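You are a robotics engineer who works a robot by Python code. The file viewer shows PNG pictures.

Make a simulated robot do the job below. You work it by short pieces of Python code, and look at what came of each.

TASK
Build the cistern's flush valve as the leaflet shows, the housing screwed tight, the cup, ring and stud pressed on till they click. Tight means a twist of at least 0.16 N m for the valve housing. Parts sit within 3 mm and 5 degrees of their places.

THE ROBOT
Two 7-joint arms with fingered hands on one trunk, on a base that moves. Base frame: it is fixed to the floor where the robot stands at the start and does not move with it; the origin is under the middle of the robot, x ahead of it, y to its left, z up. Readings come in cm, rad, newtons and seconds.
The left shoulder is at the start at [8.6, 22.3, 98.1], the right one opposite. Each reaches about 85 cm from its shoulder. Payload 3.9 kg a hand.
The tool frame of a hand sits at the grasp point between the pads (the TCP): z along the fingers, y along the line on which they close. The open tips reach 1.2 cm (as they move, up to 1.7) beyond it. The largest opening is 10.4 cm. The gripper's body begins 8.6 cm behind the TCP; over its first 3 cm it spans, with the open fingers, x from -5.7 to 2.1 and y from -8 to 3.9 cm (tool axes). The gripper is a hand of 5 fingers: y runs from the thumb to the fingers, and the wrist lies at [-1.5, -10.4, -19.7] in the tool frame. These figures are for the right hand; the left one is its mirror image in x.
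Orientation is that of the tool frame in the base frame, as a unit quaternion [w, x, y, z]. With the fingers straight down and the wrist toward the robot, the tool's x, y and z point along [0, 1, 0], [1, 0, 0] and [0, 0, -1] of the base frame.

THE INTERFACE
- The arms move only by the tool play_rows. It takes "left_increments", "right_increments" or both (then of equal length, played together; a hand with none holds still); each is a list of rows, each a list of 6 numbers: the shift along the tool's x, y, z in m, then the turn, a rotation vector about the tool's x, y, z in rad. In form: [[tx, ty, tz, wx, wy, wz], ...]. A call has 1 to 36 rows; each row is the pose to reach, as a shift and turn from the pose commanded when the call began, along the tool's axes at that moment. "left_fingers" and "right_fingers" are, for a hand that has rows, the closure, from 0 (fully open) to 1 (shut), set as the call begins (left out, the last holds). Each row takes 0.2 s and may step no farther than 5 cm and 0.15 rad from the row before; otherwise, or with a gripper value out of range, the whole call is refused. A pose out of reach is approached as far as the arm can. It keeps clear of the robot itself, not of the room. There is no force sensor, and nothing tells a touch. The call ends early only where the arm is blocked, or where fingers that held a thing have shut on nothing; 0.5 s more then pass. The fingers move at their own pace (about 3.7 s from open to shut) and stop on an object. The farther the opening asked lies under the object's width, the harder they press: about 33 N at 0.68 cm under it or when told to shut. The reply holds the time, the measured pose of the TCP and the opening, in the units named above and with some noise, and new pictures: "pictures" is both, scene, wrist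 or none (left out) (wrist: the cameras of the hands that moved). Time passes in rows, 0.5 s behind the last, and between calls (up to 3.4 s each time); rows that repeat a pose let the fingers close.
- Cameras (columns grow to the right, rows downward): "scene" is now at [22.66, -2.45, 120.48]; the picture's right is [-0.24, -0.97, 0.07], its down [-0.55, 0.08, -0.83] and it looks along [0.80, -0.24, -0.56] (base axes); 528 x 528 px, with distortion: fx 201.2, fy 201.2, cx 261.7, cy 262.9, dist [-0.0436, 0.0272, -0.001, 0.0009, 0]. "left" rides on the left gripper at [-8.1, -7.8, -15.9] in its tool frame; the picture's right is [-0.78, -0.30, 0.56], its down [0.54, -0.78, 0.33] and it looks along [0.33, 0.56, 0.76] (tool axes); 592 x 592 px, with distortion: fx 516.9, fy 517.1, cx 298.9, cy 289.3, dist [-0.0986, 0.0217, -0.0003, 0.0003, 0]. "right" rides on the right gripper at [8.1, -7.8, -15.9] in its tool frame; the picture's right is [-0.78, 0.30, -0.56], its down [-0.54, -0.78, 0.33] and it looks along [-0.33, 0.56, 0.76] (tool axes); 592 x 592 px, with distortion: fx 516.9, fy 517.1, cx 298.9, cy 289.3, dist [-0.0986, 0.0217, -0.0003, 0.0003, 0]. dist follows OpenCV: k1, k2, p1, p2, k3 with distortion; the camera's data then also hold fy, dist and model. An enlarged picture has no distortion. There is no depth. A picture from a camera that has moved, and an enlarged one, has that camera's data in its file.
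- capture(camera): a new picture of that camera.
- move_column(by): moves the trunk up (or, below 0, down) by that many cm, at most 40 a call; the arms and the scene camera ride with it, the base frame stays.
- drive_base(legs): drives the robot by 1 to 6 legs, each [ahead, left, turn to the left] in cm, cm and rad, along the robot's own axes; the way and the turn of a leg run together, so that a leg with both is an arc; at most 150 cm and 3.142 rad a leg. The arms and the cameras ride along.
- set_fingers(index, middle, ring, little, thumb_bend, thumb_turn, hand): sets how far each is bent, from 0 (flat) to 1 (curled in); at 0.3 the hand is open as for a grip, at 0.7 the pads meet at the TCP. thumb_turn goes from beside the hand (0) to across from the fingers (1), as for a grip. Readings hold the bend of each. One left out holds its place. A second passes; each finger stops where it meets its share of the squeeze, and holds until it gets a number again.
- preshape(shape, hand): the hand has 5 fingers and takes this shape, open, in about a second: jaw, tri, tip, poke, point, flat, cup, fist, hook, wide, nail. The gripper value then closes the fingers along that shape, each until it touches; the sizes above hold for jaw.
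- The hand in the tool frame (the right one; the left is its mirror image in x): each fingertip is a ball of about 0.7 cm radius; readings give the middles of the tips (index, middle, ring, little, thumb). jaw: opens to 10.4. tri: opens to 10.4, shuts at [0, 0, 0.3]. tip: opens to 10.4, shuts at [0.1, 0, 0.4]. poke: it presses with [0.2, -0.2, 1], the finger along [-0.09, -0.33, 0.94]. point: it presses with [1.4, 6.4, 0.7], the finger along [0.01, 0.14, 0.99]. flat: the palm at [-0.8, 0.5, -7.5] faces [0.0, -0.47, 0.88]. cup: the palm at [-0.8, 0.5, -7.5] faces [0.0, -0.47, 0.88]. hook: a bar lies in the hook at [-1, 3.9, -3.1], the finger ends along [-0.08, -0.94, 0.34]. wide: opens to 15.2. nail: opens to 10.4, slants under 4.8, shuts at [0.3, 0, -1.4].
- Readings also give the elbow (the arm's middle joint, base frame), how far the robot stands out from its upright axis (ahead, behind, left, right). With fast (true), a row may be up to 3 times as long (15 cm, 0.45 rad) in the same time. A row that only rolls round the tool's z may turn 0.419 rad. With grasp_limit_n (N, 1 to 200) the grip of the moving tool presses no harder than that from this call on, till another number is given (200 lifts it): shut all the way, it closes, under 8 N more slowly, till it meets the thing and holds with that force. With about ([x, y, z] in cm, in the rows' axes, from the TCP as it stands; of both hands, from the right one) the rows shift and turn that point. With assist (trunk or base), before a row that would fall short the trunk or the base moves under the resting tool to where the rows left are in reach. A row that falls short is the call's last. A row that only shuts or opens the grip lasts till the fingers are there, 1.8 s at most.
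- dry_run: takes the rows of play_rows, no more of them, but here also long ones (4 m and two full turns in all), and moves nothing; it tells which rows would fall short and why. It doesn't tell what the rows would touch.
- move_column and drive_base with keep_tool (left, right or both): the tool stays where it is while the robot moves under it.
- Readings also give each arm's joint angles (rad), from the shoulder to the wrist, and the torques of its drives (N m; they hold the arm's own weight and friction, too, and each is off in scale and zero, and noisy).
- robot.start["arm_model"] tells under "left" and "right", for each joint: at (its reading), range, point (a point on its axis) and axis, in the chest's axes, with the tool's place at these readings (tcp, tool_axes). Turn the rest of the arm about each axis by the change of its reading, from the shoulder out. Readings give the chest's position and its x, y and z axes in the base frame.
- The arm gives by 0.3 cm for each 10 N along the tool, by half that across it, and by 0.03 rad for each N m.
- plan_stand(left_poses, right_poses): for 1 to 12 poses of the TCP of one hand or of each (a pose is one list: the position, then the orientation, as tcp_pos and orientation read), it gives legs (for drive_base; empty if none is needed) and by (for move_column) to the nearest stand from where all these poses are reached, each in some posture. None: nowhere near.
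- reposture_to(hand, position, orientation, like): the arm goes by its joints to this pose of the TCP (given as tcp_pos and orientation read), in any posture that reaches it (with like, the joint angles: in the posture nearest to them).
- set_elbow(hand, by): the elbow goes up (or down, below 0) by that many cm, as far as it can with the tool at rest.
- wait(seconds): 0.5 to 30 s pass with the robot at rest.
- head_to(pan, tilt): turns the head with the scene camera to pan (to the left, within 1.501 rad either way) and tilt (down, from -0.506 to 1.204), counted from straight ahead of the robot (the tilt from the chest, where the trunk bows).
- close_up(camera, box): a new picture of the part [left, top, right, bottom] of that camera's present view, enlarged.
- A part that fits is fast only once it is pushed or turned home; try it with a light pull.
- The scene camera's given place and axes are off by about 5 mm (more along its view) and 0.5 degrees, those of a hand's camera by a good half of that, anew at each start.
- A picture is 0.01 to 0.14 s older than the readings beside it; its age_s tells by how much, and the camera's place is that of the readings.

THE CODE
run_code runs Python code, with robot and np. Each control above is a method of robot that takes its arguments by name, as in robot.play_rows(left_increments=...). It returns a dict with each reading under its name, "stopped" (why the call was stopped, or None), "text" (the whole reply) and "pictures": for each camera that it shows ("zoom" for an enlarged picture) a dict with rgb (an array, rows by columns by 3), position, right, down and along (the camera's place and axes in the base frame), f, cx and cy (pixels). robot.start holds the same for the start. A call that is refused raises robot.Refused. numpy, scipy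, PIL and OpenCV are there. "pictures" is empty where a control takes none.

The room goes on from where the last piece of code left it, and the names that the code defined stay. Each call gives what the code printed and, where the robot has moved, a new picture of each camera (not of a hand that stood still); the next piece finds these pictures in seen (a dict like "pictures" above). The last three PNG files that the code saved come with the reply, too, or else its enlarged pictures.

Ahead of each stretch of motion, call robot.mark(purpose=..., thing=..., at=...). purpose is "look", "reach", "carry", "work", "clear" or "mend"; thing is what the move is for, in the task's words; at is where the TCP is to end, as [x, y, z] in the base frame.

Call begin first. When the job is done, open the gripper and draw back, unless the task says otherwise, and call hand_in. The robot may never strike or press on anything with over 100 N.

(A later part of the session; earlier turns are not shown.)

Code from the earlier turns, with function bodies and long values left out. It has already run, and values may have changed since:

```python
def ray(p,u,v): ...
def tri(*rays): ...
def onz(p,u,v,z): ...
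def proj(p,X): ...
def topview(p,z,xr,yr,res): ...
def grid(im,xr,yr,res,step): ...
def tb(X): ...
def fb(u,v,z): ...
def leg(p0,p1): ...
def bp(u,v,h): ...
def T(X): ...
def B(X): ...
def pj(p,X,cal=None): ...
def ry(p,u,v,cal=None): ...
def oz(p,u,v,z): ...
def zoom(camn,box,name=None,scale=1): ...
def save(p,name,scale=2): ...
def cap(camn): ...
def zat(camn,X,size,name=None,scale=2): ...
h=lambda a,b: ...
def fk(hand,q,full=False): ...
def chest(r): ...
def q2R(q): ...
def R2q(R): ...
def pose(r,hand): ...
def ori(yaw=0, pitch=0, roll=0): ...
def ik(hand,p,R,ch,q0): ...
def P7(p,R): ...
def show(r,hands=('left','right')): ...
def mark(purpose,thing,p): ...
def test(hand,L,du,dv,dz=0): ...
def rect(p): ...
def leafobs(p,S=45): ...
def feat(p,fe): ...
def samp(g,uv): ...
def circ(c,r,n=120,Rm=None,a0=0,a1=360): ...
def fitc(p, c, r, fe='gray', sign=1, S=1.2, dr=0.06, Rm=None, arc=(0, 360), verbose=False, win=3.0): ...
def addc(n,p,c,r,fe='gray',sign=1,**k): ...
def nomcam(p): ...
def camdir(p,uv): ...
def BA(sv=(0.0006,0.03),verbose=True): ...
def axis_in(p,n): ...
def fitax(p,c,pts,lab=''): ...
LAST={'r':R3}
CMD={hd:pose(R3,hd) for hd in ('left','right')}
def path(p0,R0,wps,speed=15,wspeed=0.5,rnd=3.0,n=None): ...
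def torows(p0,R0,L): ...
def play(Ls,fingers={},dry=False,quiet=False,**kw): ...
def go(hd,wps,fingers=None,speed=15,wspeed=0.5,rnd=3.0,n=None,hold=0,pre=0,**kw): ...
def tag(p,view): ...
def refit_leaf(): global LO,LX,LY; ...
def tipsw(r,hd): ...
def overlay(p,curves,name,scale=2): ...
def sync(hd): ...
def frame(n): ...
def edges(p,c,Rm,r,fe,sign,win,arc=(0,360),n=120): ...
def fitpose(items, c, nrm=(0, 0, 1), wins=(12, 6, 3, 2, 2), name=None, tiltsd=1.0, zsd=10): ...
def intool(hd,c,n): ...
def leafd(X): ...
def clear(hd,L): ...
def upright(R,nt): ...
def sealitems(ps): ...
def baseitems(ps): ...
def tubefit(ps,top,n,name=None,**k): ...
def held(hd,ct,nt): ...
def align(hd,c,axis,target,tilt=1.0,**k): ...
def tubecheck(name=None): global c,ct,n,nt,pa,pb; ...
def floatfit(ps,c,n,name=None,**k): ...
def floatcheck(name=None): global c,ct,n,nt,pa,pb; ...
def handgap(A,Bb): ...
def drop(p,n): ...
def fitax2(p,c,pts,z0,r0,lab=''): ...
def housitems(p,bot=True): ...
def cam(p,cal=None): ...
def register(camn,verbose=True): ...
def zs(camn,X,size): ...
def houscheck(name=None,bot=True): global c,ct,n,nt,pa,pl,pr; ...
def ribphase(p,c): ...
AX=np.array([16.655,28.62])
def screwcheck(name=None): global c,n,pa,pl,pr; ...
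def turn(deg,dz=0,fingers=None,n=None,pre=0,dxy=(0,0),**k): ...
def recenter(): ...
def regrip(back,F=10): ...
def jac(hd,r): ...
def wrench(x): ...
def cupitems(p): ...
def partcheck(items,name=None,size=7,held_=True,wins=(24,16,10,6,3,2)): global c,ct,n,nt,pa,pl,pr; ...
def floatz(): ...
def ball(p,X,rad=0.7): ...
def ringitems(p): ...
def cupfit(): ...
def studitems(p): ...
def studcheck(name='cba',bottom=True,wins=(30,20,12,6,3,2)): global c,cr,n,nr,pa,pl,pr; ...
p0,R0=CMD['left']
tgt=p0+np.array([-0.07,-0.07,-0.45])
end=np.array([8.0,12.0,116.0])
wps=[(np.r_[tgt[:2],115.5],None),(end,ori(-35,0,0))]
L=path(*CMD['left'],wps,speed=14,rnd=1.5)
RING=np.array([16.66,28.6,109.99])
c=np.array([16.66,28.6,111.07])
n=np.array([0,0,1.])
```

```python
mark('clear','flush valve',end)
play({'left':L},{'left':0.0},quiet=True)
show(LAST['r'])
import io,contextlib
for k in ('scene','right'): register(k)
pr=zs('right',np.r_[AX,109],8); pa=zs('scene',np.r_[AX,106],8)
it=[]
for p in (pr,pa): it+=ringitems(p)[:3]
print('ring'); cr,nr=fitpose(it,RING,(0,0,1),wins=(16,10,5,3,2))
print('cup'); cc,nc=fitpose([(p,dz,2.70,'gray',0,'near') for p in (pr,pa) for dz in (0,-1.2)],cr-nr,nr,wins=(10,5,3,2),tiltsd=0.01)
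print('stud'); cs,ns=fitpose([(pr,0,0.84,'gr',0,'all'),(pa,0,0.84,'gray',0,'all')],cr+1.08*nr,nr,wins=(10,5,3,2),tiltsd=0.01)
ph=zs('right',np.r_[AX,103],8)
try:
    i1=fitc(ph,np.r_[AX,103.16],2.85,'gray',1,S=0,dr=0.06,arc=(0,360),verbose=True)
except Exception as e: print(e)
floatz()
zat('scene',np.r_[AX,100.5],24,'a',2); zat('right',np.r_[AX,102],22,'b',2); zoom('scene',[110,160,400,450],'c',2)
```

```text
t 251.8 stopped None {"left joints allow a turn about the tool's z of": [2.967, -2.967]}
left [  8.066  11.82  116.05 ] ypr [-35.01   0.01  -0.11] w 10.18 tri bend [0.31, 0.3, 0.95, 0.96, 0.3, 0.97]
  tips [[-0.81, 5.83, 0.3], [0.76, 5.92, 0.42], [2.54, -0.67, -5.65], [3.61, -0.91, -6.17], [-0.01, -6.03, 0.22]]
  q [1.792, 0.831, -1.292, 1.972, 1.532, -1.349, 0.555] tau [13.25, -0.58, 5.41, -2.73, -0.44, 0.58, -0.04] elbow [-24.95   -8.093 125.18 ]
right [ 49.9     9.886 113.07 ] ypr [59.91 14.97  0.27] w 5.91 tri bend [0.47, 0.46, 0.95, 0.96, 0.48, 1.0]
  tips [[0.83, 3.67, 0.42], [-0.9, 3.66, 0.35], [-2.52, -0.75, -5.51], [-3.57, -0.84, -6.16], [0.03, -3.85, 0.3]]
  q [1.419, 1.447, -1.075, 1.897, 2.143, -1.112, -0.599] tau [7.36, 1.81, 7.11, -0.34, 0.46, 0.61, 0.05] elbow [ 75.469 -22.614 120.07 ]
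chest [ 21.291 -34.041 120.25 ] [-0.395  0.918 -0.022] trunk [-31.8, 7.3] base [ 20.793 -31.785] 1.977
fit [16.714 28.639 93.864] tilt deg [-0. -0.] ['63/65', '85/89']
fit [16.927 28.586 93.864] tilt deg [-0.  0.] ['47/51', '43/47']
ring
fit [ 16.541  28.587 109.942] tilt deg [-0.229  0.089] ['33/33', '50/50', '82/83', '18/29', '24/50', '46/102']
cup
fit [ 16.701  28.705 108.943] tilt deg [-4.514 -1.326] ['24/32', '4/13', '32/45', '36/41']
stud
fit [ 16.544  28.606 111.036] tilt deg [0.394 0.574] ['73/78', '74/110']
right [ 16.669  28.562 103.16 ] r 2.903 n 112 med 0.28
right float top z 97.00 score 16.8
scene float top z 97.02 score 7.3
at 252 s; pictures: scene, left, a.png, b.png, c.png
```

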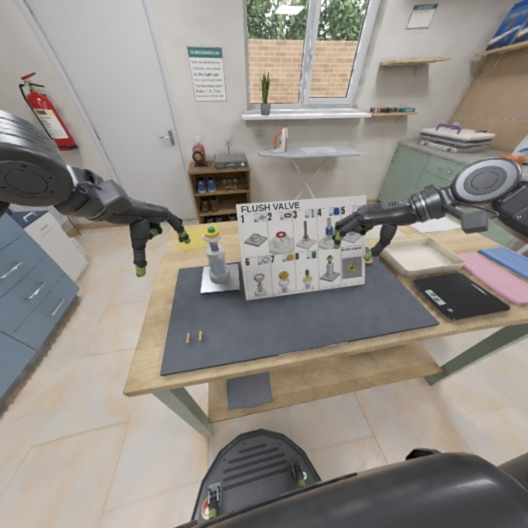

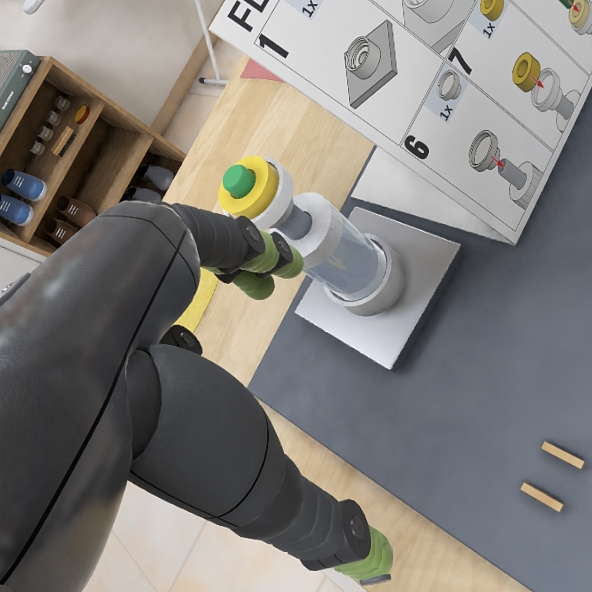

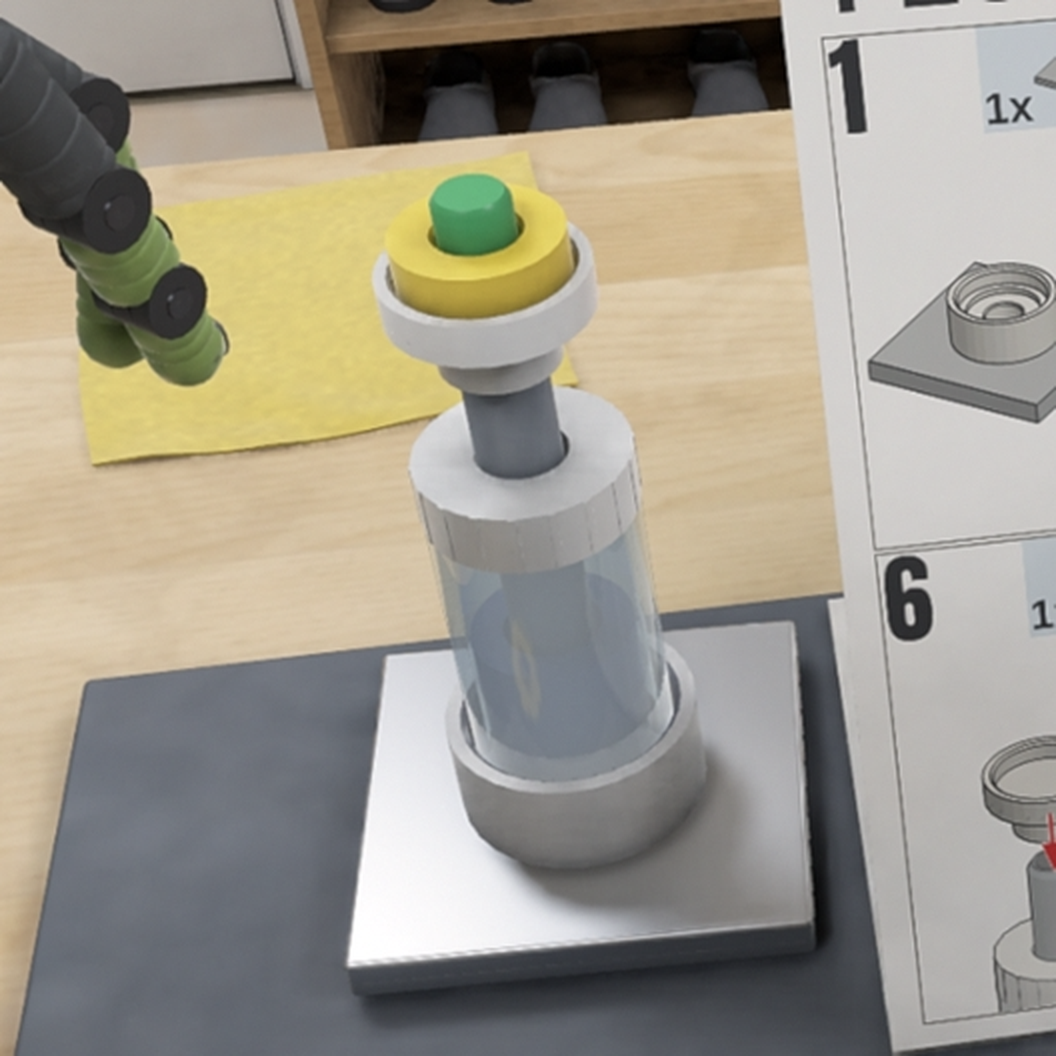

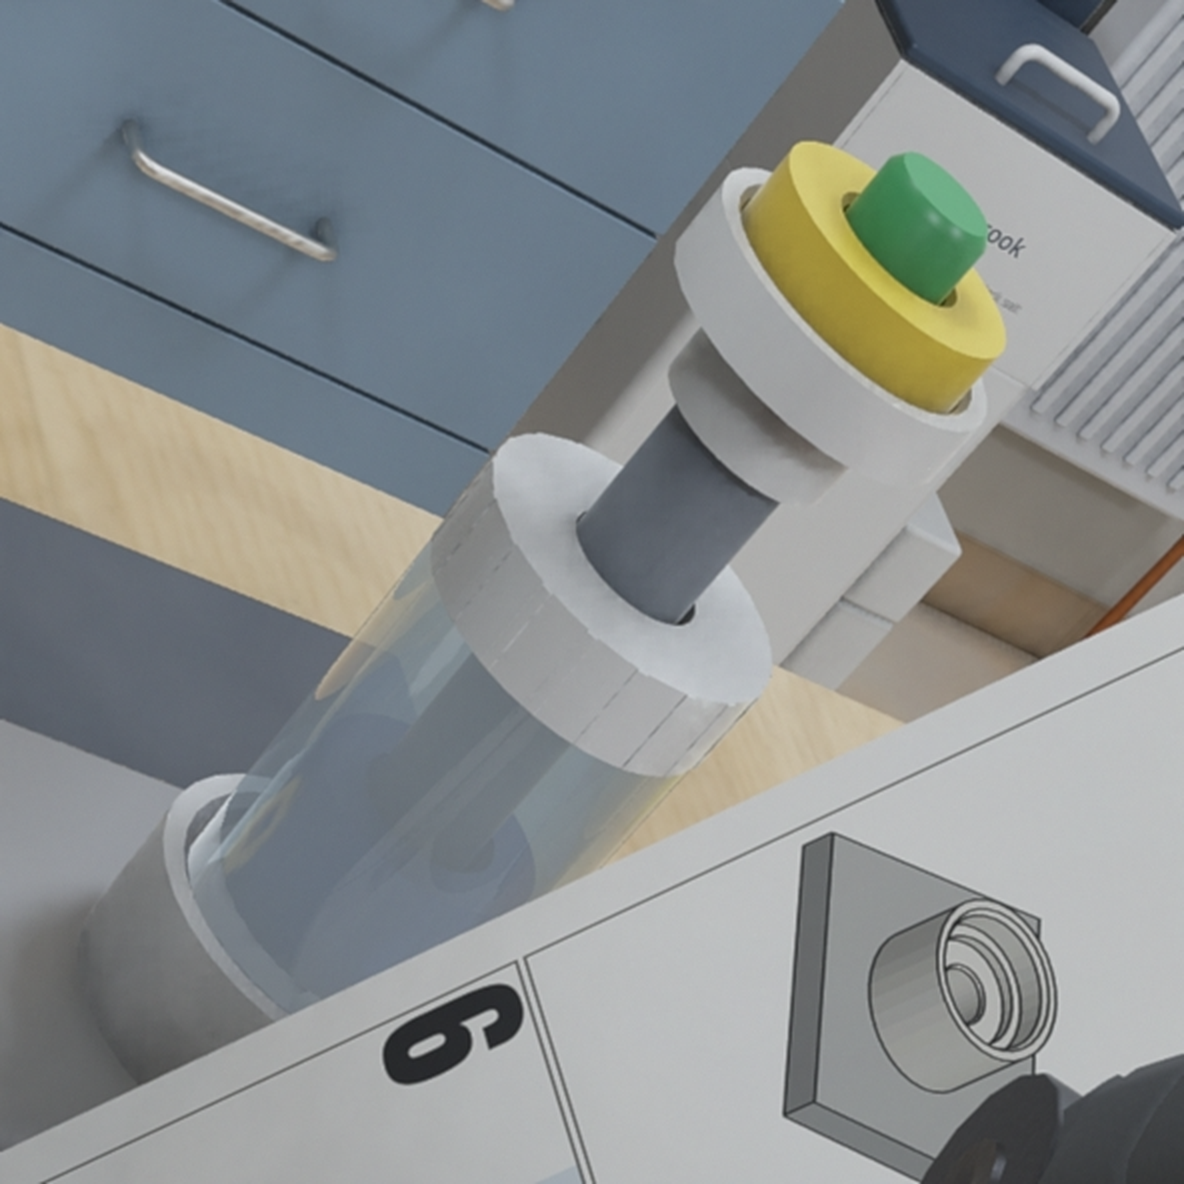

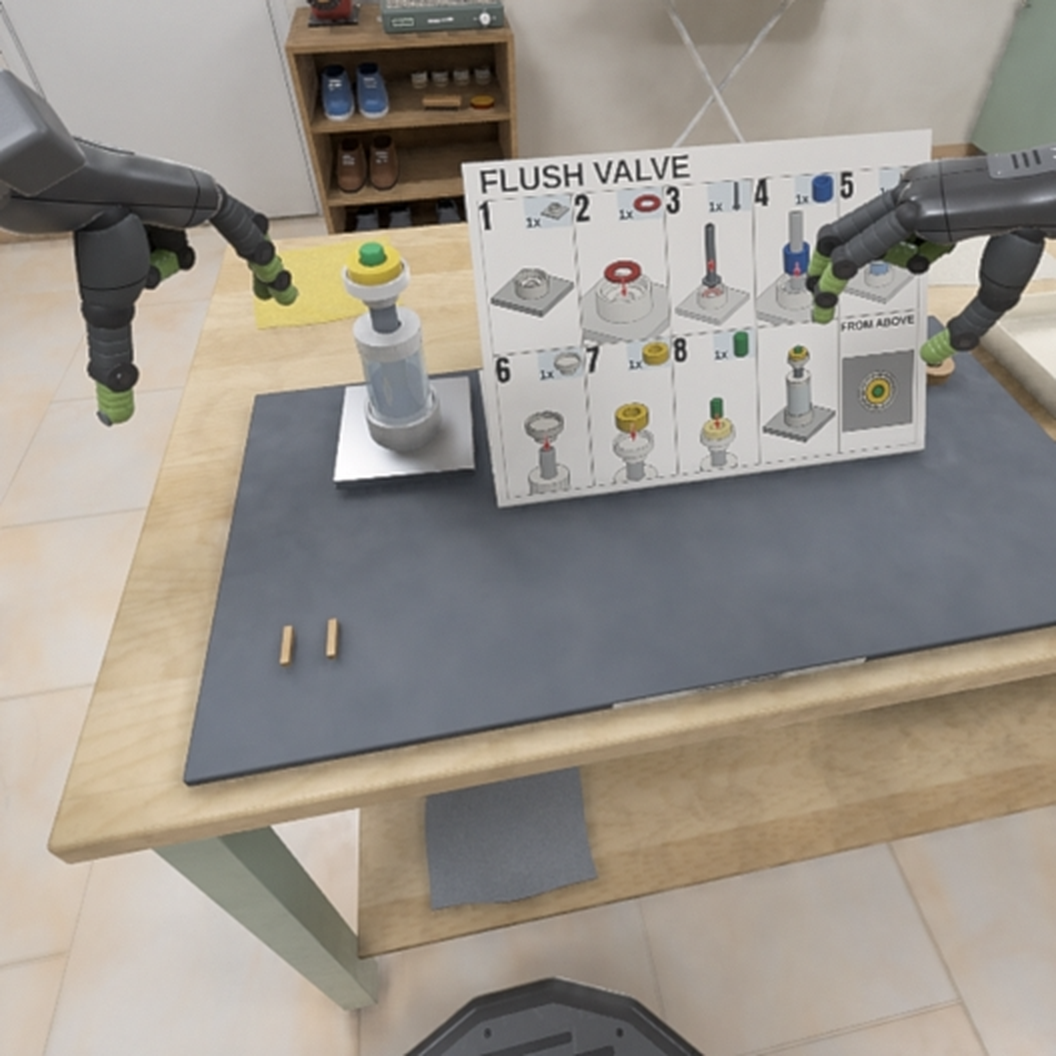

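```python
register('left')
pl=zs('left',cr-[0,0,1.3],7); pr=zs('right',cr-[0,0,1.3],7)
fitpose([(pr,0,2.70,'gray',0,(-100,100)),(pa,0,2.70,'gray',0,(-100,100)),(pa,-1.2,2.70,'gray',0,'near')],cr-nr,nr,wins=(3,2,2),name='ba')
fitpose([(pl,0,2.70,'gray',0,(-100,100)),(pl,-1.2,2.70,'gray',0,'near')],cr-nr,nr,wins=(12,6,3,2),name='c')
fitpose(ringitems(pl)[:3],cr,nr,wins=(12,6,3,2))
```

```text
fit [16.527 28.575 93.864] tilt deg [0. 0.] ['54/79', '61/81']
fit [ 16.553  28.649 109.001] tilt deg [ 0.932 -1.267] ['38/46', '55/58', '48/48']
fit [ 16.577  28.666 108.886] tilt deg [ 0.152 -0.166] ['43/44', '32/33']
fit [ 16.599  28.721 109.828] tilt deg [-0.027  0.192] ['37/37', '48/48', '82/83']
at 252 s; pictures: b.png, a.png, c.png
```

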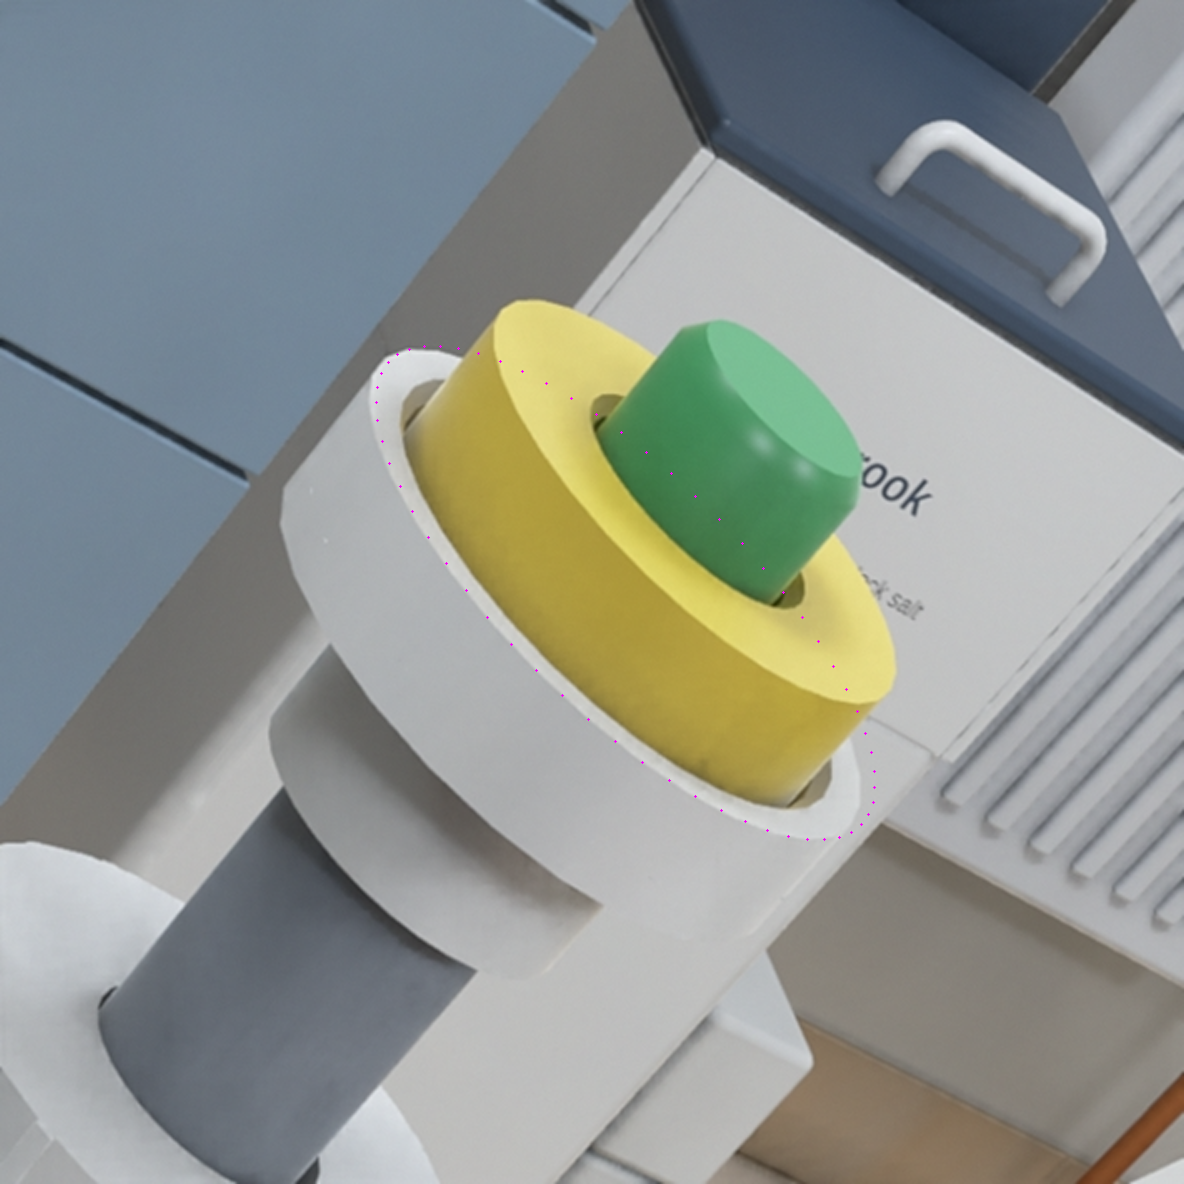

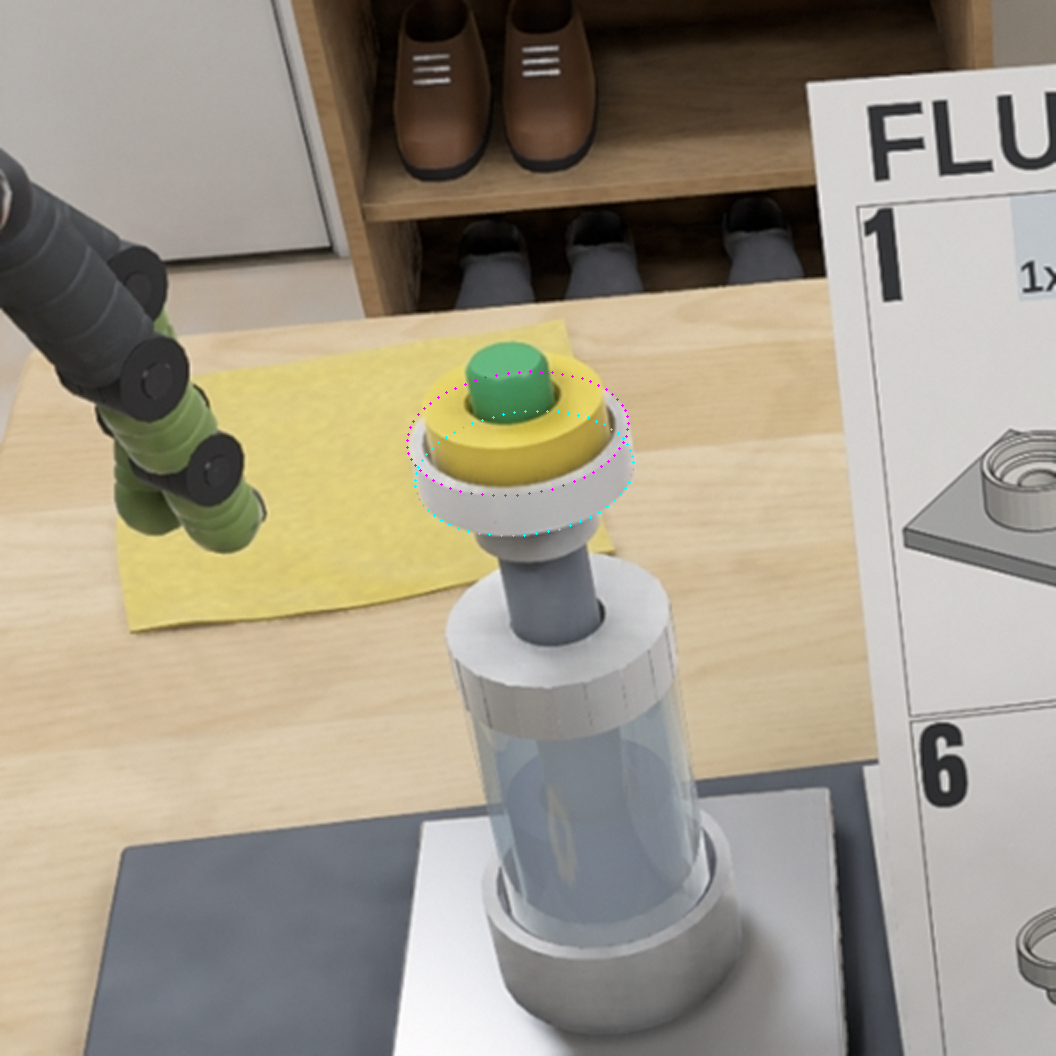

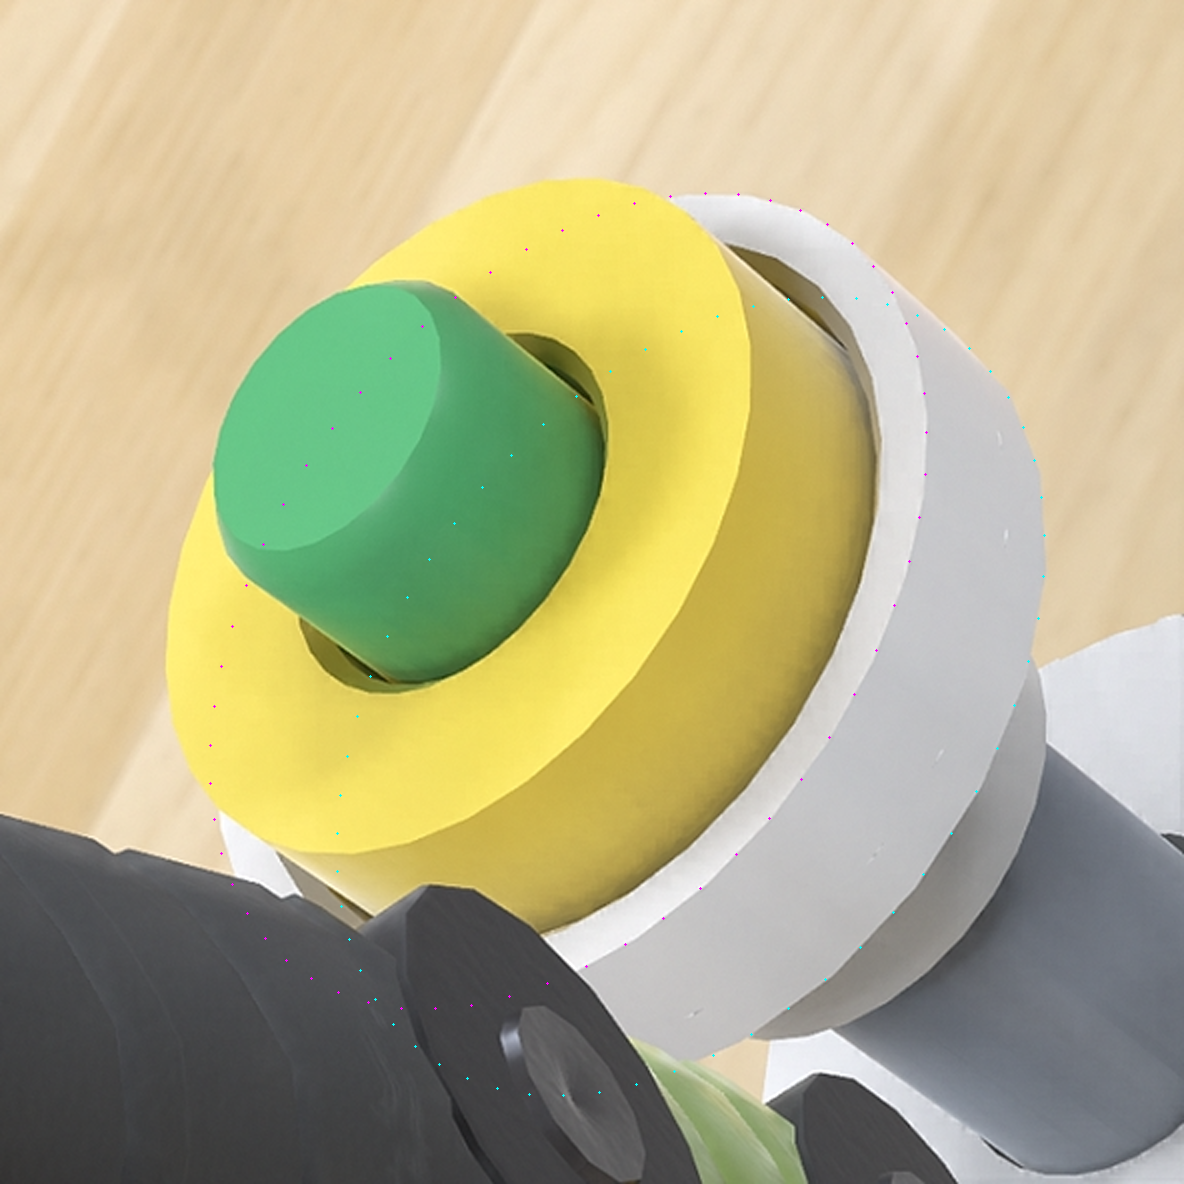

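Request:
hand_in()

```text
Handed in.
```

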